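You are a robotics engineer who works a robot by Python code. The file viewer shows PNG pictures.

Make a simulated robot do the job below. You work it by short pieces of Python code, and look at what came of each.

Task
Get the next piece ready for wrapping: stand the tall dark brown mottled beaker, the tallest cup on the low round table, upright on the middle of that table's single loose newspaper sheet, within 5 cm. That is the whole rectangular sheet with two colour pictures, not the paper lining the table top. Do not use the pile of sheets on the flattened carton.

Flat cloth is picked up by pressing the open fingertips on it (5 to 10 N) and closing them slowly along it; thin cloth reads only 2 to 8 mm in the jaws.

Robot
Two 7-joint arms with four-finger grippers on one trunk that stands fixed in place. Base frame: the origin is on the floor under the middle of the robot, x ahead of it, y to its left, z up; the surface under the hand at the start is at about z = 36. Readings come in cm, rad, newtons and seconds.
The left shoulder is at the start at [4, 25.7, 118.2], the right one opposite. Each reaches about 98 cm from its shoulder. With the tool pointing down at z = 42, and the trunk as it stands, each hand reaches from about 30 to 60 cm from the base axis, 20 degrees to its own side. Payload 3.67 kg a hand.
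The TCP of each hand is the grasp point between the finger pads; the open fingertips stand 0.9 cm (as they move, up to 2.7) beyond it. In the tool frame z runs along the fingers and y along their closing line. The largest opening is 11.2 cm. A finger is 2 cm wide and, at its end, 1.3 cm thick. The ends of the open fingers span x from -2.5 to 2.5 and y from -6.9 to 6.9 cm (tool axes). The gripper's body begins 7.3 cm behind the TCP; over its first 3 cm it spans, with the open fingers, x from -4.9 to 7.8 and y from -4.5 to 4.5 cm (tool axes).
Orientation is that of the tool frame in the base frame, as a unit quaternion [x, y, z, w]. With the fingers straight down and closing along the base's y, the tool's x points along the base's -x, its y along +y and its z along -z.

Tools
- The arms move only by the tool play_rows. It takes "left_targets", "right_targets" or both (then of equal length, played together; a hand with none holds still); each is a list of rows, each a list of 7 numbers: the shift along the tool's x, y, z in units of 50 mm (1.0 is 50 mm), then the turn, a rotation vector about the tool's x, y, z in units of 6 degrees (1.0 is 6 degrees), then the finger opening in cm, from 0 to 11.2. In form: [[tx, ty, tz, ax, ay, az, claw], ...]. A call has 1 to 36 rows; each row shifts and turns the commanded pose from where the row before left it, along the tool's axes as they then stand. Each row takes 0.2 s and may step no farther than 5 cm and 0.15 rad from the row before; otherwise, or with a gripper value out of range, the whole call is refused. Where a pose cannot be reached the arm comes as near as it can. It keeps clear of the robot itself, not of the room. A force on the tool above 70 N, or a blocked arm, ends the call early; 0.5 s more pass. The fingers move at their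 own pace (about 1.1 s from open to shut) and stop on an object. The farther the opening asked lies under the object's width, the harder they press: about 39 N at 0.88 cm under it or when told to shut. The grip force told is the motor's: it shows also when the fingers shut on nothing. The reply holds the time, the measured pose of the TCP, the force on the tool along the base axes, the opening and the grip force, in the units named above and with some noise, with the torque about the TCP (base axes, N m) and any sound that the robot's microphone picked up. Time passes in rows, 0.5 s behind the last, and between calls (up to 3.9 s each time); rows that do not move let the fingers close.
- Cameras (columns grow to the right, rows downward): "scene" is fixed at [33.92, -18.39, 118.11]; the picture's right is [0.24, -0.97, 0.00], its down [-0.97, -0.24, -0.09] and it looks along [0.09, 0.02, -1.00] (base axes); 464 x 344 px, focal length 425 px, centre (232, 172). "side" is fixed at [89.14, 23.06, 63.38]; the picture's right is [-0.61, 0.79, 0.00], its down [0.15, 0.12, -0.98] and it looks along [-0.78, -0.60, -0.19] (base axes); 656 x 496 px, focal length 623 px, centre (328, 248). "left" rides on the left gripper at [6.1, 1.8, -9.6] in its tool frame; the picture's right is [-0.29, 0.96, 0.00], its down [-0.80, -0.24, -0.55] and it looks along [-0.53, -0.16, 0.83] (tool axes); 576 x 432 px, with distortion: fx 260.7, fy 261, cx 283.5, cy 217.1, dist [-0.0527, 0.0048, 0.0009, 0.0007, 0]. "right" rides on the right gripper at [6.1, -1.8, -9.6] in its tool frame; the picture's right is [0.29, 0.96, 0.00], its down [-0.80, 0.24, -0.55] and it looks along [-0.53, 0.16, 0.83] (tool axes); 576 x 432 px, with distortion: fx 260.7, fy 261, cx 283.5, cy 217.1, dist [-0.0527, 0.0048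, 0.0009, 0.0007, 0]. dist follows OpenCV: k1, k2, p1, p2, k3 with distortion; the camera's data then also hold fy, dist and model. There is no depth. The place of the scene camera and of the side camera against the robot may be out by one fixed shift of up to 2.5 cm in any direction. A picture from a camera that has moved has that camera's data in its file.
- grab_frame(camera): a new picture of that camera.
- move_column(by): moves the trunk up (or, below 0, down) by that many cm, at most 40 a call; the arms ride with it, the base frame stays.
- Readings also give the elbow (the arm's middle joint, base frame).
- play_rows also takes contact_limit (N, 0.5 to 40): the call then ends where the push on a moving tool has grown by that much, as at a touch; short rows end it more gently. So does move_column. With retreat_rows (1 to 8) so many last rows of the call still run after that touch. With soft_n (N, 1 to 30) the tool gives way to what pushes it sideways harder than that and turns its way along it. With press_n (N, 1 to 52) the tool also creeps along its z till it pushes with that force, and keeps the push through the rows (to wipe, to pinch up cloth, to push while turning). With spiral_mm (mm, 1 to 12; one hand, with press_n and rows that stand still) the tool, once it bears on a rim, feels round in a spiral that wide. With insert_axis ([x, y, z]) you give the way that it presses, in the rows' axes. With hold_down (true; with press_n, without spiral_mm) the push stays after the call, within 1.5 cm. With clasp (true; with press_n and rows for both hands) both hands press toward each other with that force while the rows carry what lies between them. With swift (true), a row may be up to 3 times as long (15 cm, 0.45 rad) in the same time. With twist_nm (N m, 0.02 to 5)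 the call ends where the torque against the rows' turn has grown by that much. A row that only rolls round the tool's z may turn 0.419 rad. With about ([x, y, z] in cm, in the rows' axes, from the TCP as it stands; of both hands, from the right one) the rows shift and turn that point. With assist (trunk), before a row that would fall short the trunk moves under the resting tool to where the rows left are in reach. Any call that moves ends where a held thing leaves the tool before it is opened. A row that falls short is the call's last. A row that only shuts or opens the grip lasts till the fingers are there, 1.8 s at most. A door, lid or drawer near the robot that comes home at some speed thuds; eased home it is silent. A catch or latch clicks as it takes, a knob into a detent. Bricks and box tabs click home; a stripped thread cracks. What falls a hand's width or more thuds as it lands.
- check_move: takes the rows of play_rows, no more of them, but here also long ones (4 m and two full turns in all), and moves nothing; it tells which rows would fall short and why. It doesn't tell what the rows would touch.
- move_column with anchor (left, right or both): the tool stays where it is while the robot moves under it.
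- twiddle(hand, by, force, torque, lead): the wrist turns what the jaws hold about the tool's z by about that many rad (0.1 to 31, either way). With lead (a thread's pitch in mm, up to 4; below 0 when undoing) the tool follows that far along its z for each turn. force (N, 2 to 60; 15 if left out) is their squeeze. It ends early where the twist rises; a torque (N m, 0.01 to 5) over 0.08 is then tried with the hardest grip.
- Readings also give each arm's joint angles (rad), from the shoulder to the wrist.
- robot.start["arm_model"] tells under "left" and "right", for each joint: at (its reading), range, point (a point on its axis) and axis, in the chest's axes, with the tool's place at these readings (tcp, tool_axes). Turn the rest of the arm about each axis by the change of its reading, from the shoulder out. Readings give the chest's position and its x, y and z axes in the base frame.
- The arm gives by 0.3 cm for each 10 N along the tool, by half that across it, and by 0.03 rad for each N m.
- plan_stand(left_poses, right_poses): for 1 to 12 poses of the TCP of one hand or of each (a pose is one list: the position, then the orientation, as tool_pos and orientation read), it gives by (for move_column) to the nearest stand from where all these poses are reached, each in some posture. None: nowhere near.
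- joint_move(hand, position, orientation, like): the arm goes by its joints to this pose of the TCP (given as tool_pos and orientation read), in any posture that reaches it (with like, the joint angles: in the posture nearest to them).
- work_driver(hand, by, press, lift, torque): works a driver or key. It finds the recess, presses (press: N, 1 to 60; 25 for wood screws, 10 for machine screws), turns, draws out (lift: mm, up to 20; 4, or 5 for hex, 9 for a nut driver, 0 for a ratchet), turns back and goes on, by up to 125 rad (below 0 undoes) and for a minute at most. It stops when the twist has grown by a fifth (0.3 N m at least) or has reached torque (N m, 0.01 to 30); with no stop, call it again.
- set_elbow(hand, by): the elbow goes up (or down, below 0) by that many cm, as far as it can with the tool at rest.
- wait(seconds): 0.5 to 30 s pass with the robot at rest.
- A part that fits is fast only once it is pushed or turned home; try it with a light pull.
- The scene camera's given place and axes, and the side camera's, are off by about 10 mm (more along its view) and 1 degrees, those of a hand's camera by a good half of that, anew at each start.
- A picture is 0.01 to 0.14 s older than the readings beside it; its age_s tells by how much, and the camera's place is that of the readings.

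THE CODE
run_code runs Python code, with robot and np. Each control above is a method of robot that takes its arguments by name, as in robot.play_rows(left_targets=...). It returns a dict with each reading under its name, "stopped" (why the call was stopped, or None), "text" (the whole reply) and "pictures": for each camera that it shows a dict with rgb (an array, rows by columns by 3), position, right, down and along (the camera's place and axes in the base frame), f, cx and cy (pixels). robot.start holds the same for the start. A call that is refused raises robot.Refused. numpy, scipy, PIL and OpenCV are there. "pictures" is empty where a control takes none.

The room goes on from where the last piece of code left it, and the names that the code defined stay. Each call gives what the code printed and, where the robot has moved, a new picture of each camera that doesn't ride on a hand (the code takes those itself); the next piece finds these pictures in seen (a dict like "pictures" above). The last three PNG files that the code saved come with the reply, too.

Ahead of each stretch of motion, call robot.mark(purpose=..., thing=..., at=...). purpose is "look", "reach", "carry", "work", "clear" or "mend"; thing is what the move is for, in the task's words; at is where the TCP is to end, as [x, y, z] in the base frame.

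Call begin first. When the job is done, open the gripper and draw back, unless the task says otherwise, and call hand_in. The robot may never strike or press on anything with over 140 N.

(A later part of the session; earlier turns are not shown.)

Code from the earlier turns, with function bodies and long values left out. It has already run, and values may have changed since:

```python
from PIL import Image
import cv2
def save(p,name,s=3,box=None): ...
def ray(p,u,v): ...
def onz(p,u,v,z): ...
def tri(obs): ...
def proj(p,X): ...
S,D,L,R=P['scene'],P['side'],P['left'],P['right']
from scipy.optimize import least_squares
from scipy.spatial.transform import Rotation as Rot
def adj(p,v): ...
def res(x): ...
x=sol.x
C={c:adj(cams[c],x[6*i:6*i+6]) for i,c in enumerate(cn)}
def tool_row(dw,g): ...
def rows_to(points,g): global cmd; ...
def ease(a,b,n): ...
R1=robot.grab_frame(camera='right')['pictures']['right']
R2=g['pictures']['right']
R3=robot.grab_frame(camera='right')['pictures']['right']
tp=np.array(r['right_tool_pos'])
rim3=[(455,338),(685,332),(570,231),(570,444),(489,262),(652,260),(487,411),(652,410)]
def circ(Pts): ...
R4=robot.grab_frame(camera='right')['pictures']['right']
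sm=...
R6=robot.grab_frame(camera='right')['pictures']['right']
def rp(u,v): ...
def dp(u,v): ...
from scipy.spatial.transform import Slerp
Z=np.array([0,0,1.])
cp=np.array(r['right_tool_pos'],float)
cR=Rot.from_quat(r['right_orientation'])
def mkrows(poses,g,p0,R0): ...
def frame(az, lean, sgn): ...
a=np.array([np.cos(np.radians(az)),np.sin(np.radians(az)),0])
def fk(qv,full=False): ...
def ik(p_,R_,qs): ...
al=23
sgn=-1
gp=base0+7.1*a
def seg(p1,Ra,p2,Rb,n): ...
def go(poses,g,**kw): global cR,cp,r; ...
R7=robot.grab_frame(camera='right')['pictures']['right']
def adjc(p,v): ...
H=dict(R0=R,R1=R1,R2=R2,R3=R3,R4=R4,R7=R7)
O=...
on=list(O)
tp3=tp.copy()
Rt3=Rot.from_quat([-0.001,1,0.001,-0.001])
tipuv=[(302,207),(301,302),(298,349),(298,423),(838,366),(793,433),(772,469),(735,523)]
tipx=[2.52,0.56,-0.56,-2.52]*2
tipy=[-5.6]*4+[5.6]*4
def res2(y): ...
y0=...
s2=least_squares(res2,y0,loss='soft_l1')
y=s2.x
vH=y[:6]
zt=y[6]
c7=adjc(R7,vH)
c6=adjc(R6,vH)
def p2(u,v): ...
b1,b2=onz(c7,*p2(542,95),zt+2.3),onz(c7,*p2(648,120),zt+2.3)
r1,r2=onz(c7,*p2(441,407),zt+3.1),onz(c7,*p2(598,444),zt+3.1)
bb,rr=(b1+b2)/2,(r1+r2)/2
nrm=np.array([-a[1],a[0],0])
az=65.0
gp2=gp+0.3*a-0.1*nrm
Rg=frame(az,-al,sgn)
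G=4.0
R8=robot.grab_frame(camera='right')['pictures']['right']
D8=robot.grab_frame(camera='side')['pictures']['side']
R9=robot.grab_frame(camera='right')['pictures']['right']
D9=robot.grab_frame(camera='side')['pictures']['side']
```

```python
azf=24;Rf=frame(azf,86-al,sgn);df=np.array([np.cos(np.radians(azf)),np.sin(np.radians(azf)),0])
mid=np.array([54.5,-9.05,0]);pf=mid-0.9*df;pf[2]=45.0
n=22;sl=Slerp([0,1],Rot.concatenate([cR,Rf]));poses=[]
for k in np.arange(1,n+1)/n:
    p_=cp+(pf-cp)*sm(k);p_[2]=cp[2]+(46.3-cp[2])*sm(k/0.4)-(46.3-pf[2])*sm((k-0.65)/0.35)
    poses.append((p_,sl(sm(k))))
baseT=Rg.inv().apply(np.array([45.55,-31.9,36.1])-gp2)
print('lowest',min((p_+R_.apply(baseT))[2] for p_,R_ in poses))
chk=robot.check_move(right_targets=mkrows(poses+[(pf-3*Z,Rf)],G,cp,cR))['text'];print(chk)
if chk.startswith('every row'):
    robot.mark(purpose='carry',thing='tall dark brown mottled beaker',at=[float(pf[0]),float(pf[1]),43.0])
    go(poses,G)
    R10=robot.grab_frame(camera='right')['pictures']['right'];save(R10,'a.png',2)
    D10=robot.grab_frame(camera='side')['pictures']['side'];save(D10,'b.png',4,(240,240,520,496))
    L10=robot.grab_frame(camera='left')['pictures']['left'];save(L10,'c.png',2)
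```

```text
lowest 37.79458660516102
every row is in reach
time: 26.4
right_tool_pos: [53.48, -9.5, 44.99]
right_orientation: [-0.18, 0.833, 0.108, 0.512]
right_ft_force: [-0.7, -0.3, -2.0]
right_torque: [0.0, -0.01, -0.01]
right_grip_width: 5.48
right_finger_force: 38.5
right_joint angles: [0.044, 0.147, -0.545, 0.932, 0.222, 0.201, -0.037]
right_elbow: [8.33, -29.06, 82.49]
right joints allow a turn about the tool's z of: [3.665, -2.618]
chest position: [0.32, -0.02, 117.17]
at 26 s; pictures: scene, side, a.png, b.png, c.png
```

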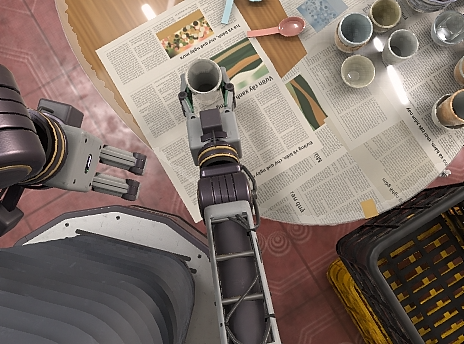

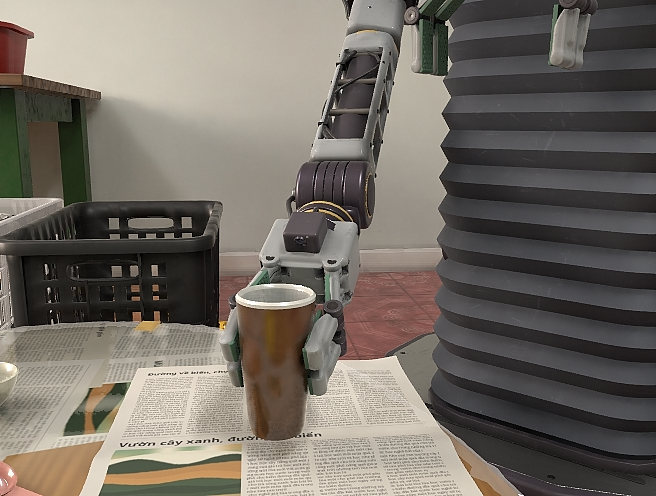

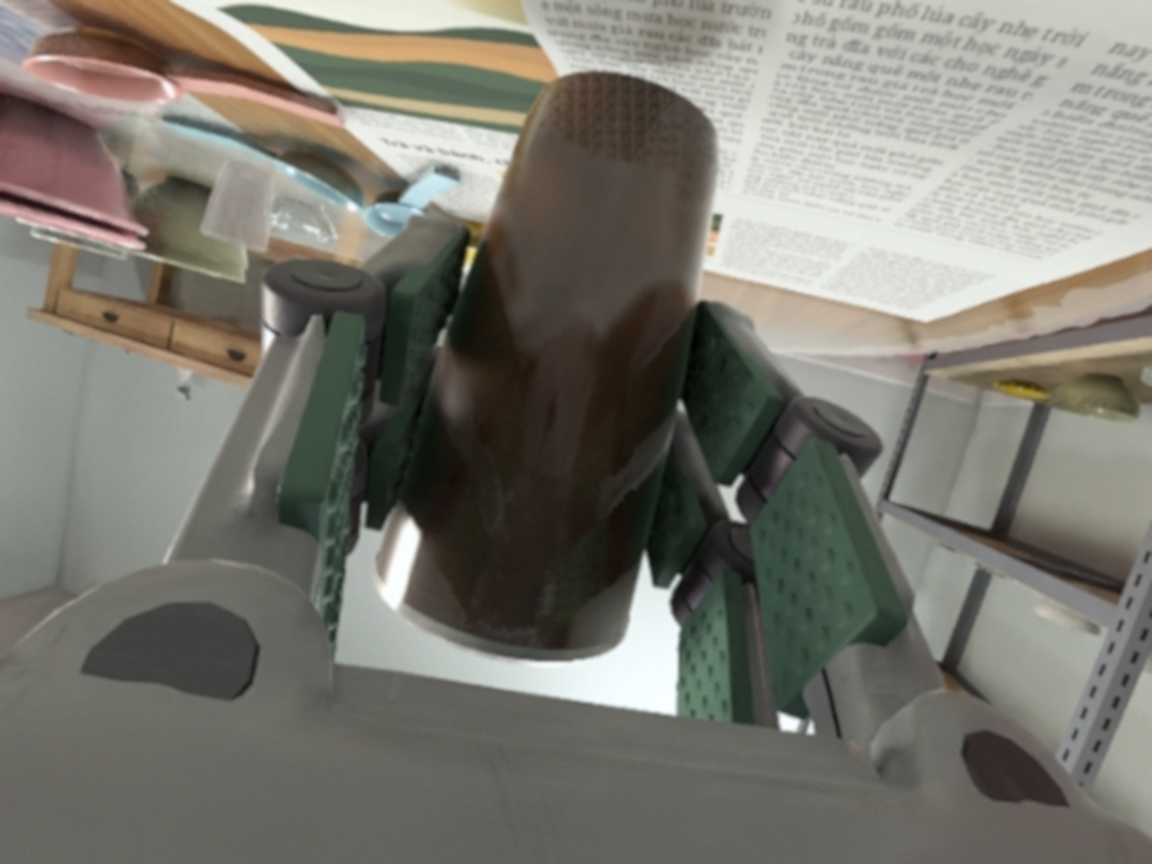

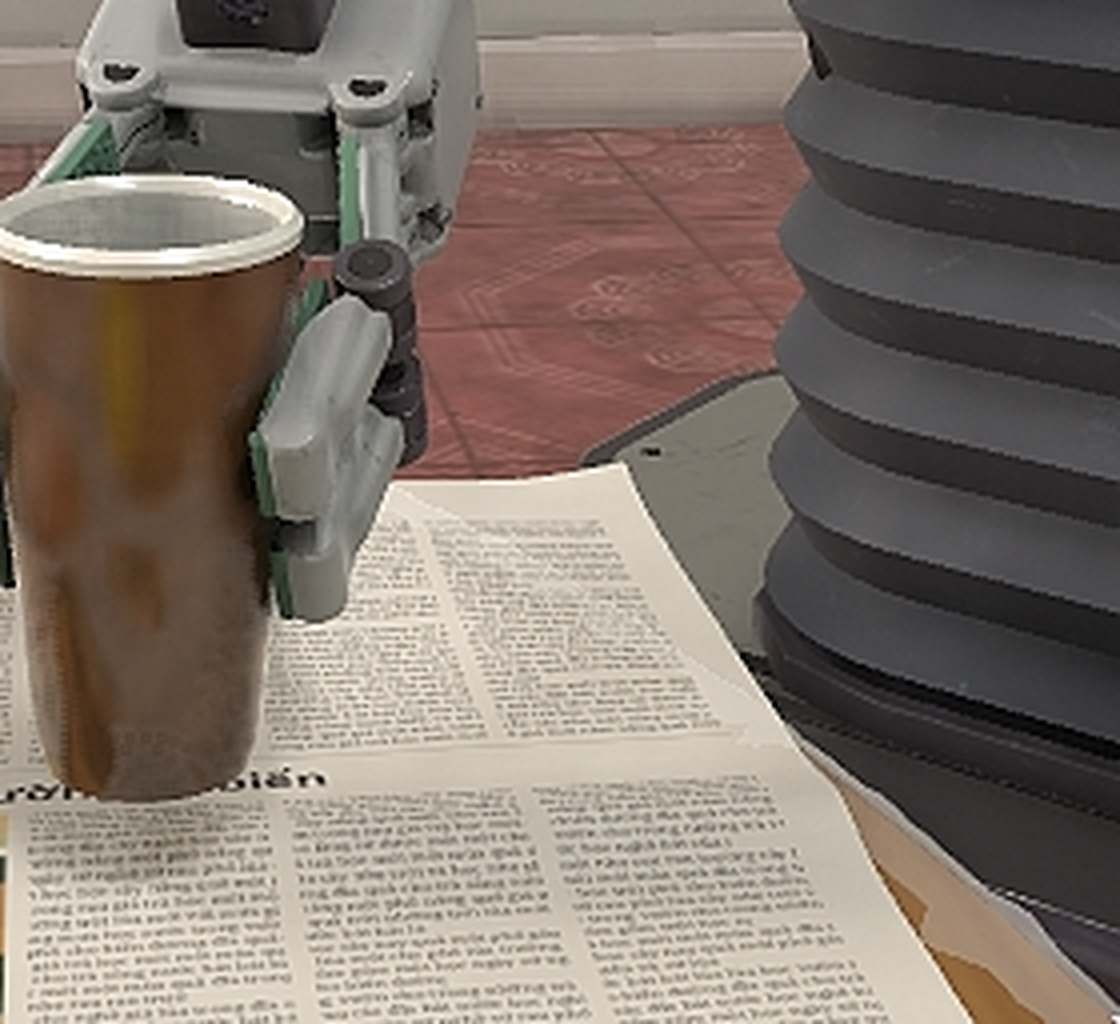

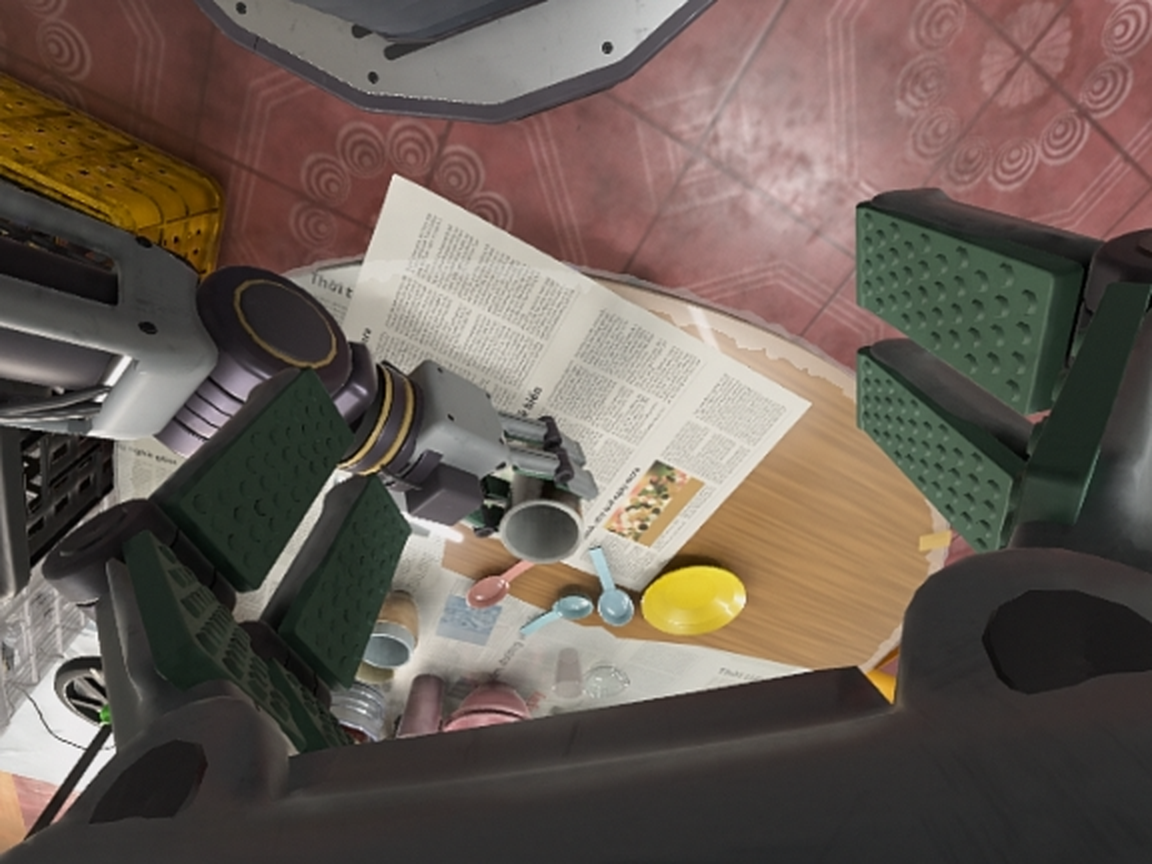

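```python
S10=robot.grab_frame(camera='scene')['pictures']['scene']
c10=adjc(R10,vH);l10=adj(L10,x[12:18])
rimc,e=tri([(C['S'],203.7-.5,76-.5),(C['D'],275.7-.5,296.3-.5),(l10,*p2(541,531))]);print(rimc,e)
def overlay(pic,cam,top,ax,name,s,box=None):
    save(pic,name,s,box);im=np.array(Image.open(name));o=np.array(box[:2]) if box else np.zeros(2)
    u=np.cross(ax,[0,1,0]);u/=np.linalg.norm(u);v=np.cross(ax,u)
    for h,rad in [(0,3.1),(3.4,2.9),(8.7,2.5),(10.7,2.18),(11.1,1.9)]:
        for t in np.linspace(0,6.283,60):
            q_=(proj(cam,top-h*ax+rad*(np.cos(t)*u+np.sin(t)*v))+.5-o)*s
            cv2.circle(im,(int(q_[0]),int(q_[1])),1,(0,255,255),-1)
    Image.fromarray(im).save(name)
overlay(D10,C['D'],rimc,Z,'a.png',5,(210,270,350,460))
overlay(R10,c10,rimc+[0,0,.3],Z,'b.png',2)
overlay(S10,C['S'],rimc,Z,'c.png',10,(170,45,245,120))
```

```text
[54.69 -8.86 49.09] [0.17, 0.05, 0.18]
at 26 s; pictures: a.png, b.png, c.png
```

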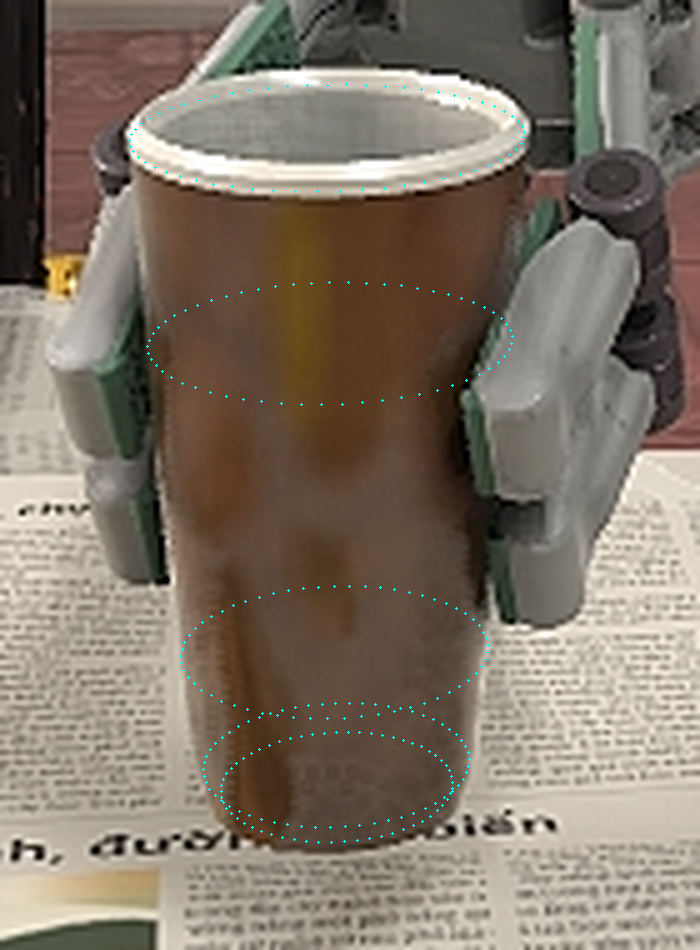

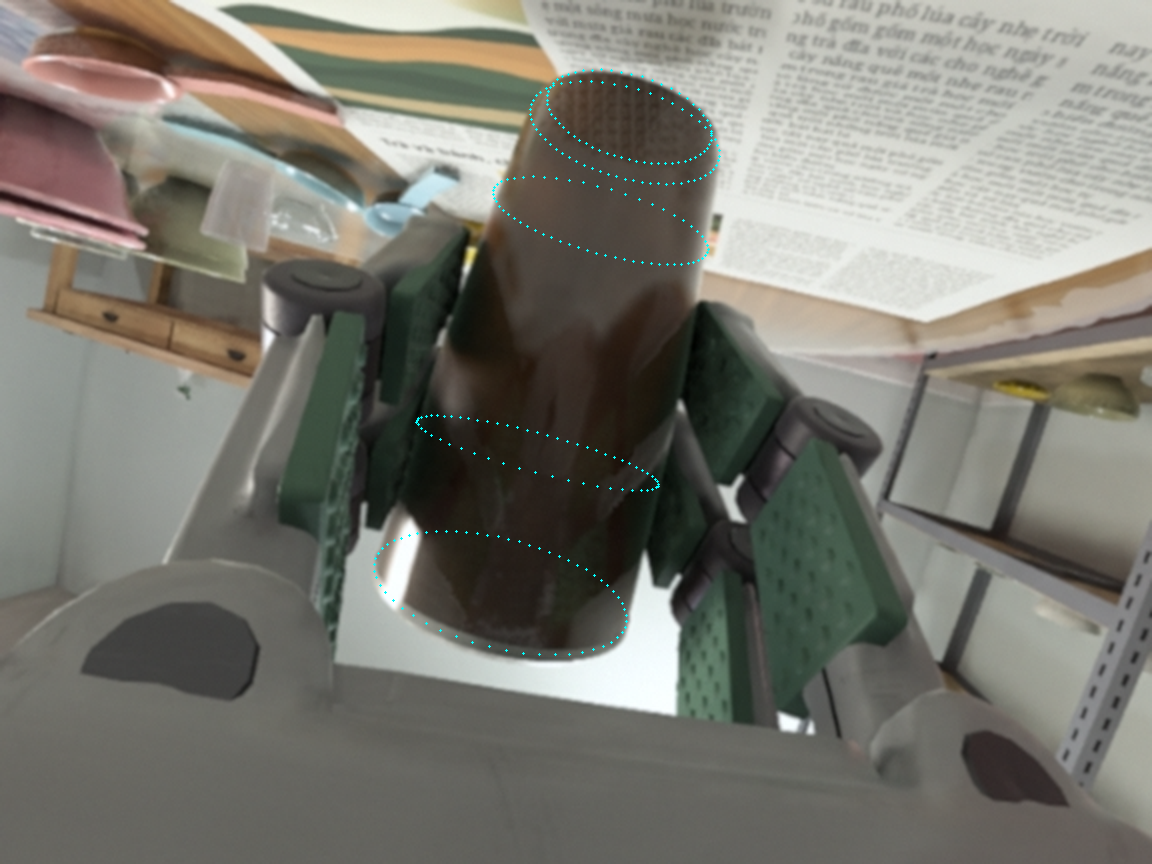

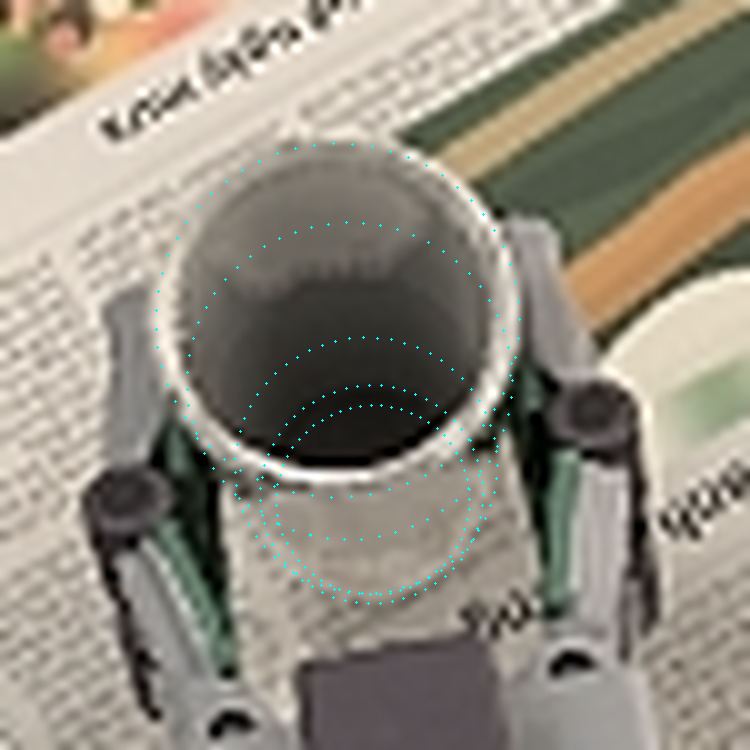

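```python
robot.mark(purpose='carry',thing='tall dark brown mottled beaker',at=[float(pf[0]),float(pf[1]),42.6])
dz=np.cumsum([0.4,0.5,0.5,0.35,0.2]+[0.12]*9)
go([(pf-d*Z,Rf) for d in dz],G,contact_limit=3)
R11=robot.grab_frame(camera='right')['pictures']['right'];save(R11,'a.png',2)
D11=robot.grab_frame(camera='side')['pictures']['side'];save(D11,'b.png',4,(190,270,390,496))
```

```text
time: 29.2
right_tool_pos: [53.51, -9.44, 42.4]
right_orientation: [-0.179, 0.834, 0.108, 0.511]
right_ft_force: [0.7, -0.2, -1.5]
right_torque: [0.0, 0.03, 0.0]
right_grip_width: 5.48
right_finger_force: 38.7
right_joint angles: [0.115, 0.11, -0.578, 0.757, 0.218, 0.297, -0.01]
right_elbow: [10.63, -27.82, 82.55]
right joints allow a turn about the tool's z of: [3.491, -2.618]
chest position: [0.32, -0.01, 117.17]
stopped in row 12 (right hand): the force on the tool changed by as much as was asked; the commanded pose now lies on the row's line, as far along as the tool got
at 29 s; pictures: scene, side, a.png, b.png
```

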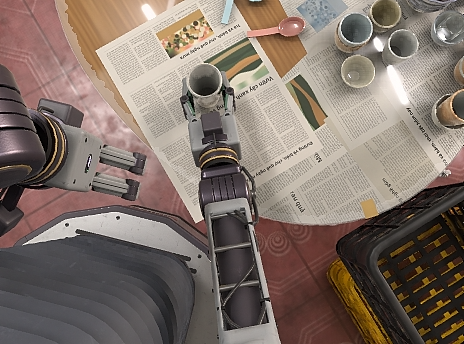

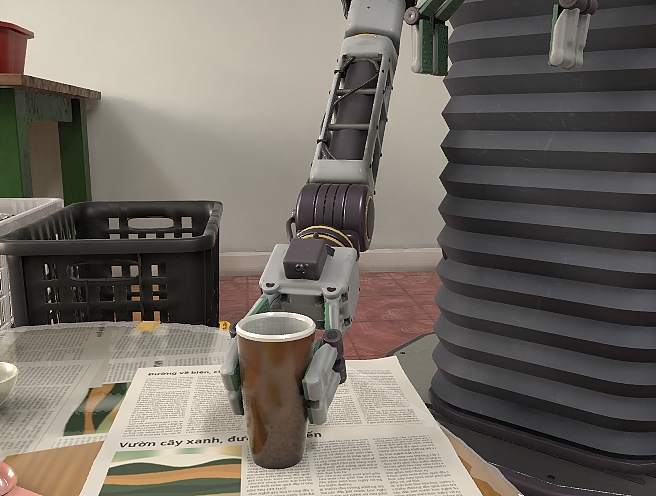

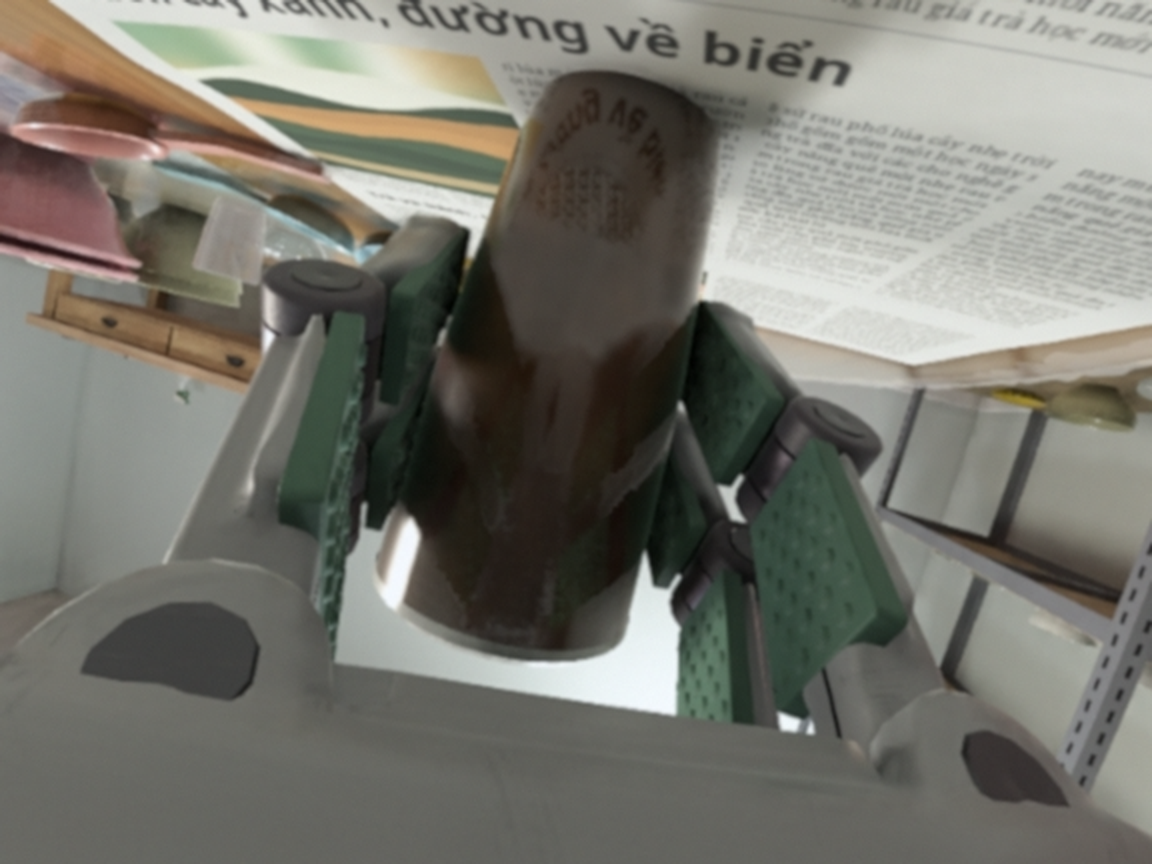

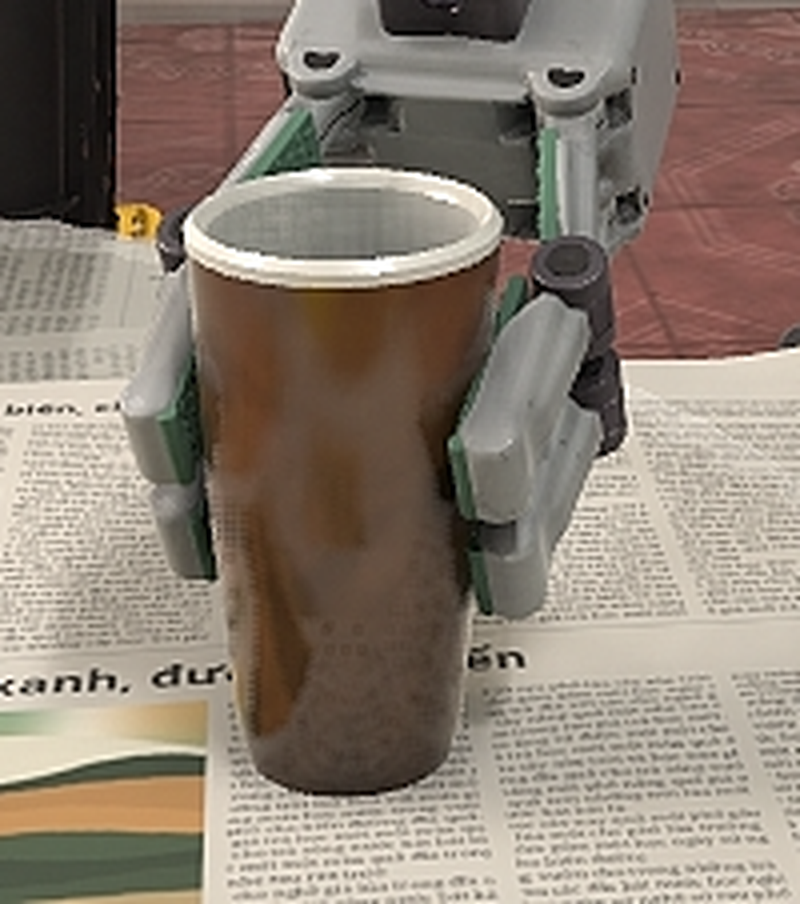

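```python
end=cp-9*cR.apply(Z)+3*Z
poses=[(cp,cR)]*5+seg(cp,cR,end,cR,7);gs=[5.8,6.6,8.0,9.5,10.5]+[11.2]*7
chk=robot.check_move(right_targets=mkrows(poses,gs,cp,cR))['text'];print(chk,end)
if chk.startswith('every row'):
    robot.mark(purpose='clear',thing='tall dark brown mottled beaker',at=[float(v) for v in end])
    go(poses,gs)
    R12=robot.grab_frame(camera='right')['pictures']['right'];save(R12,'a.png',2)
    S12=robot.grab_frame(camera='scene')['pictures']['scene'];save(S12,'b.png',3)
    L12=robot.grab_frame(camera='left')['pictures']['left'];save(L12,'c.png',2)
```

```text
every row is in reach [ 46.19 -12.71  49.49]
time: 33.1
right_tool_pos: [46.22, -12.84, 49.63]
right_orientation: [-0.177, 0.834, 0.109, 0.511]
right_ft_force: [-0.7, -0.2, -0.2]
right_torque: [0.03, -0.04, 0.0]
right_grip_width: 11.13
right_finger_force: 0.1
right_joint angles: [-0.251, 0.272, -0.447, 1.365, 0.218, 0.079, -0.066]
right_elbow: [-1.83, -33.55, 83.58]
right joints allow a turn about the tool's z of: [4.014, -4.189]
chest position: [0.29, -0.1, 117.17]
at 33 s; pictures: scene, side, a.png, b.png, c.png
```

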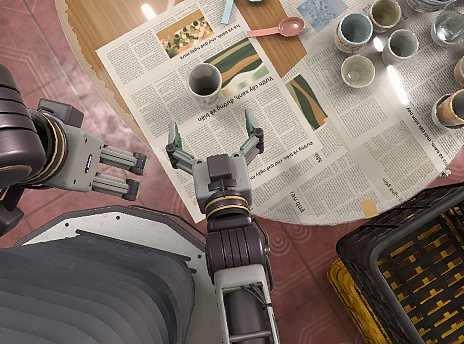

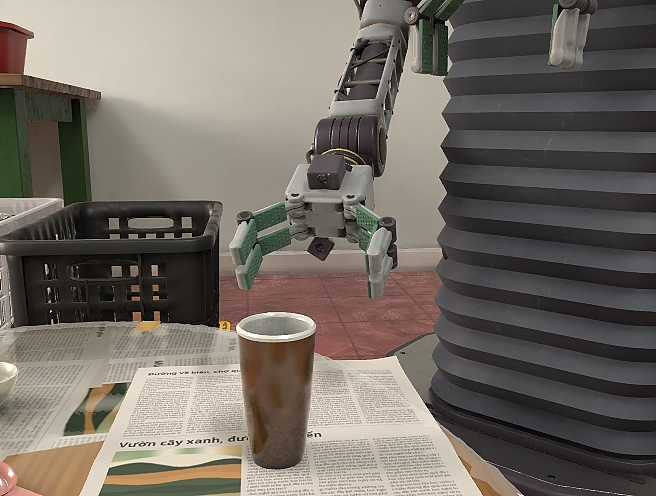

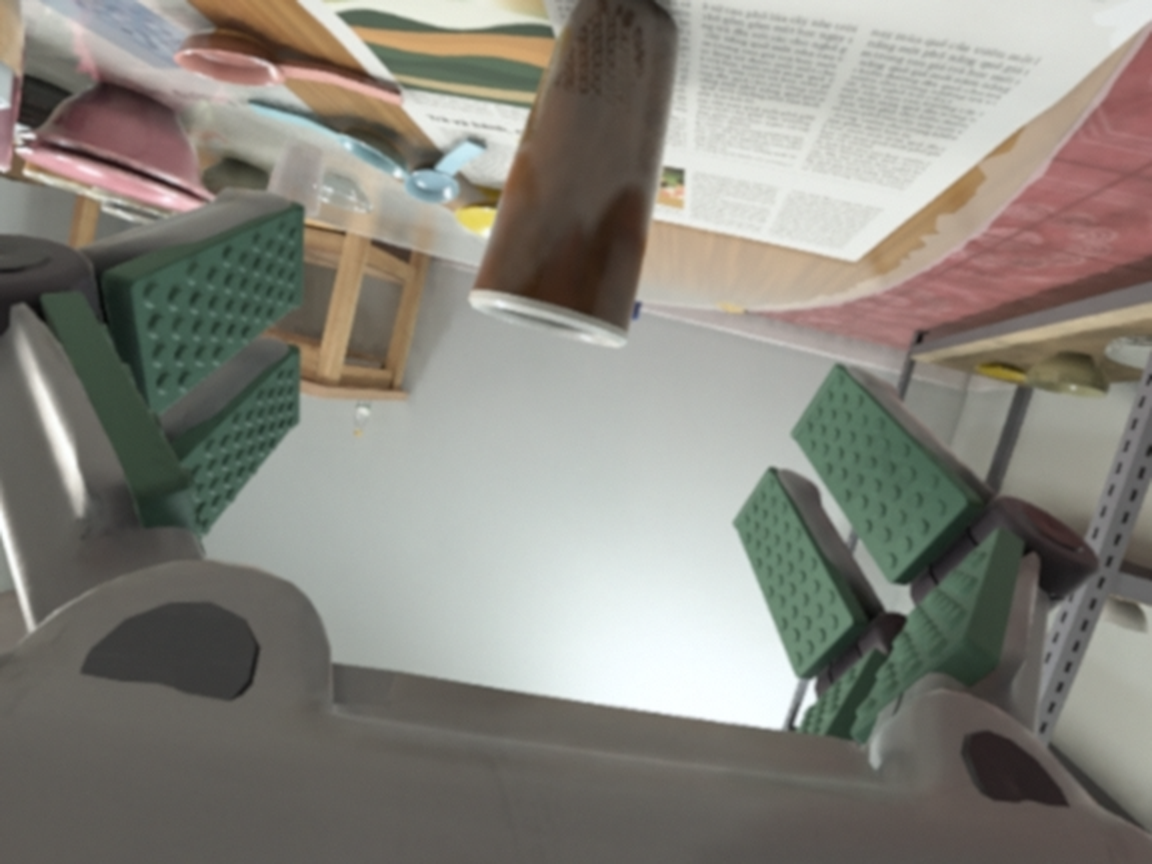

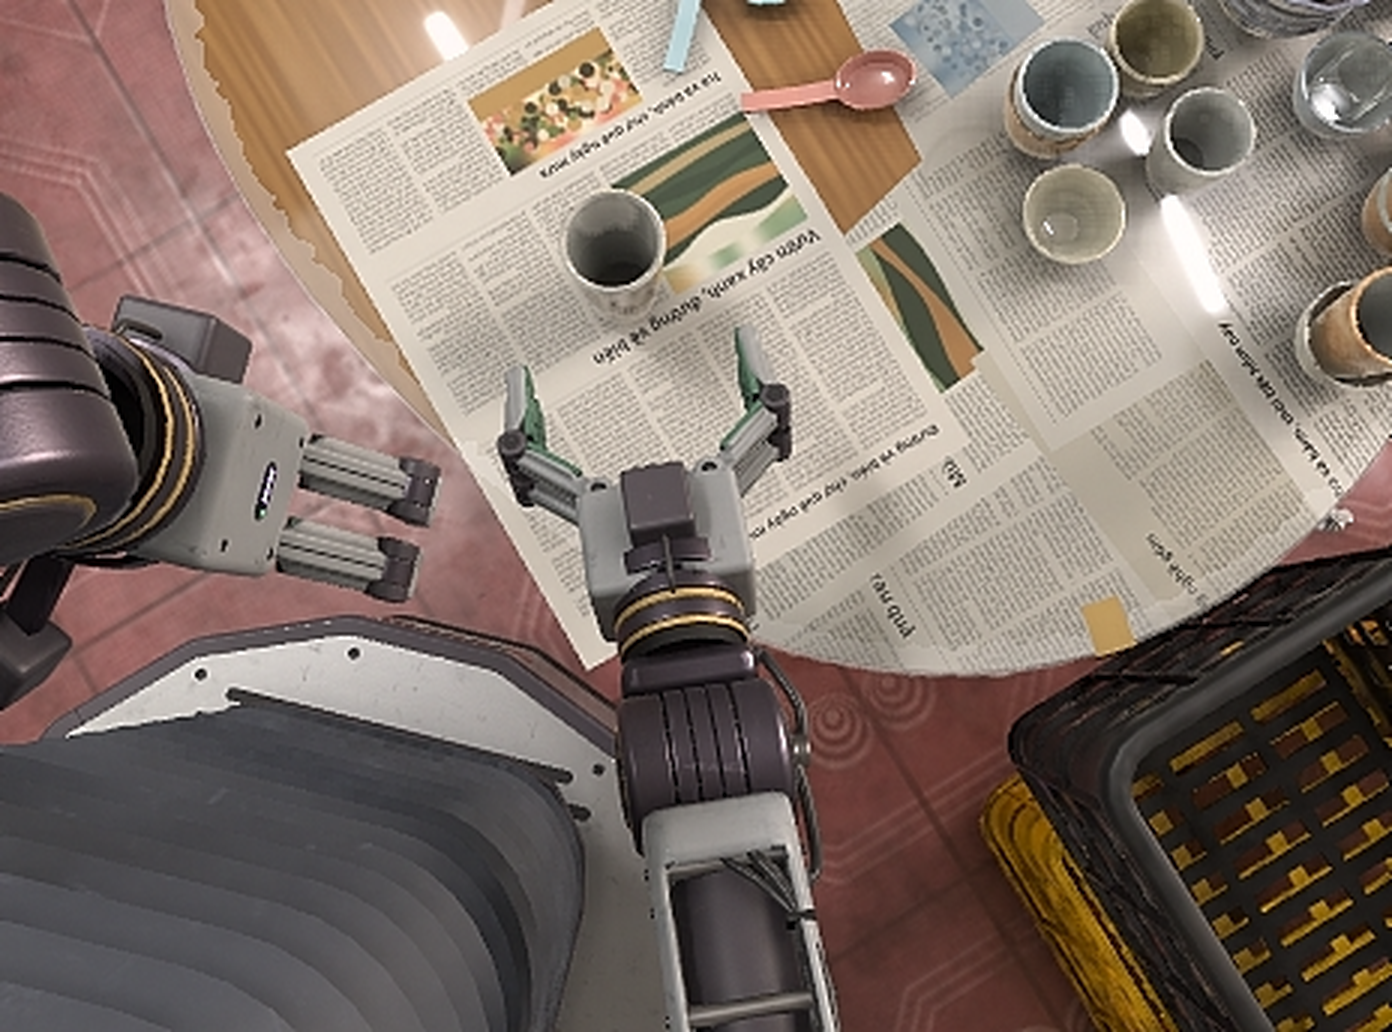

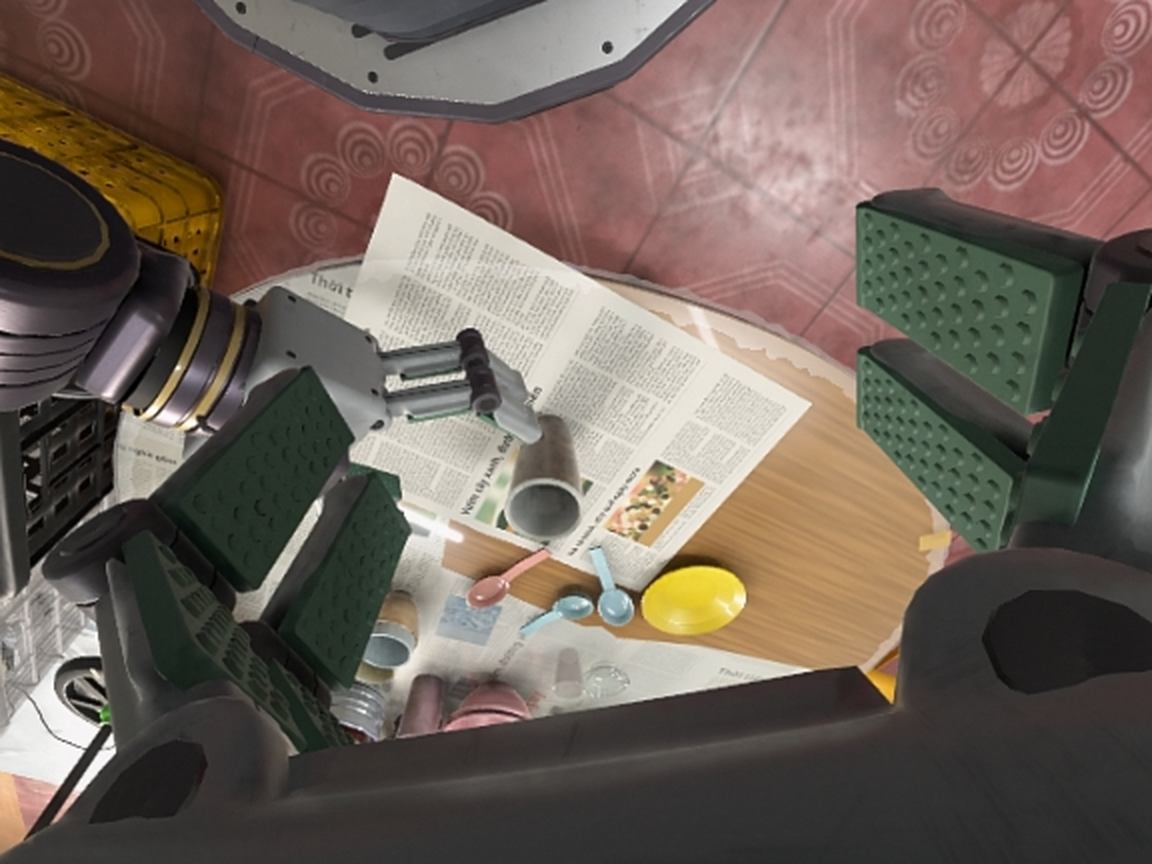

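```python
l12=adj(L12,x[12:18])
rimc,e=tri([(C['S'],615/3-.5,239/3-.5),(C['D'],276.2-.5,326.5-.5),(l12,*p2(544,509))])
m=(onz(C['S'],287/3-.5,152/3-.5,35.64)+onz(C['S'],969/3-.5,441/3-.5,35.64))/2
print(rimc,e,m,np.linalg.norm((rimc-m)[:2]))
```

```text
[54.79 -8.81 46.61] [0.22, 0.09, 0.2] [54.67 -8.92 35.64] 0.1570818737741873
at 33 s; pictures: none, as the robot has not moved
```

Request:
hand_in()

```text
Handed in.
```

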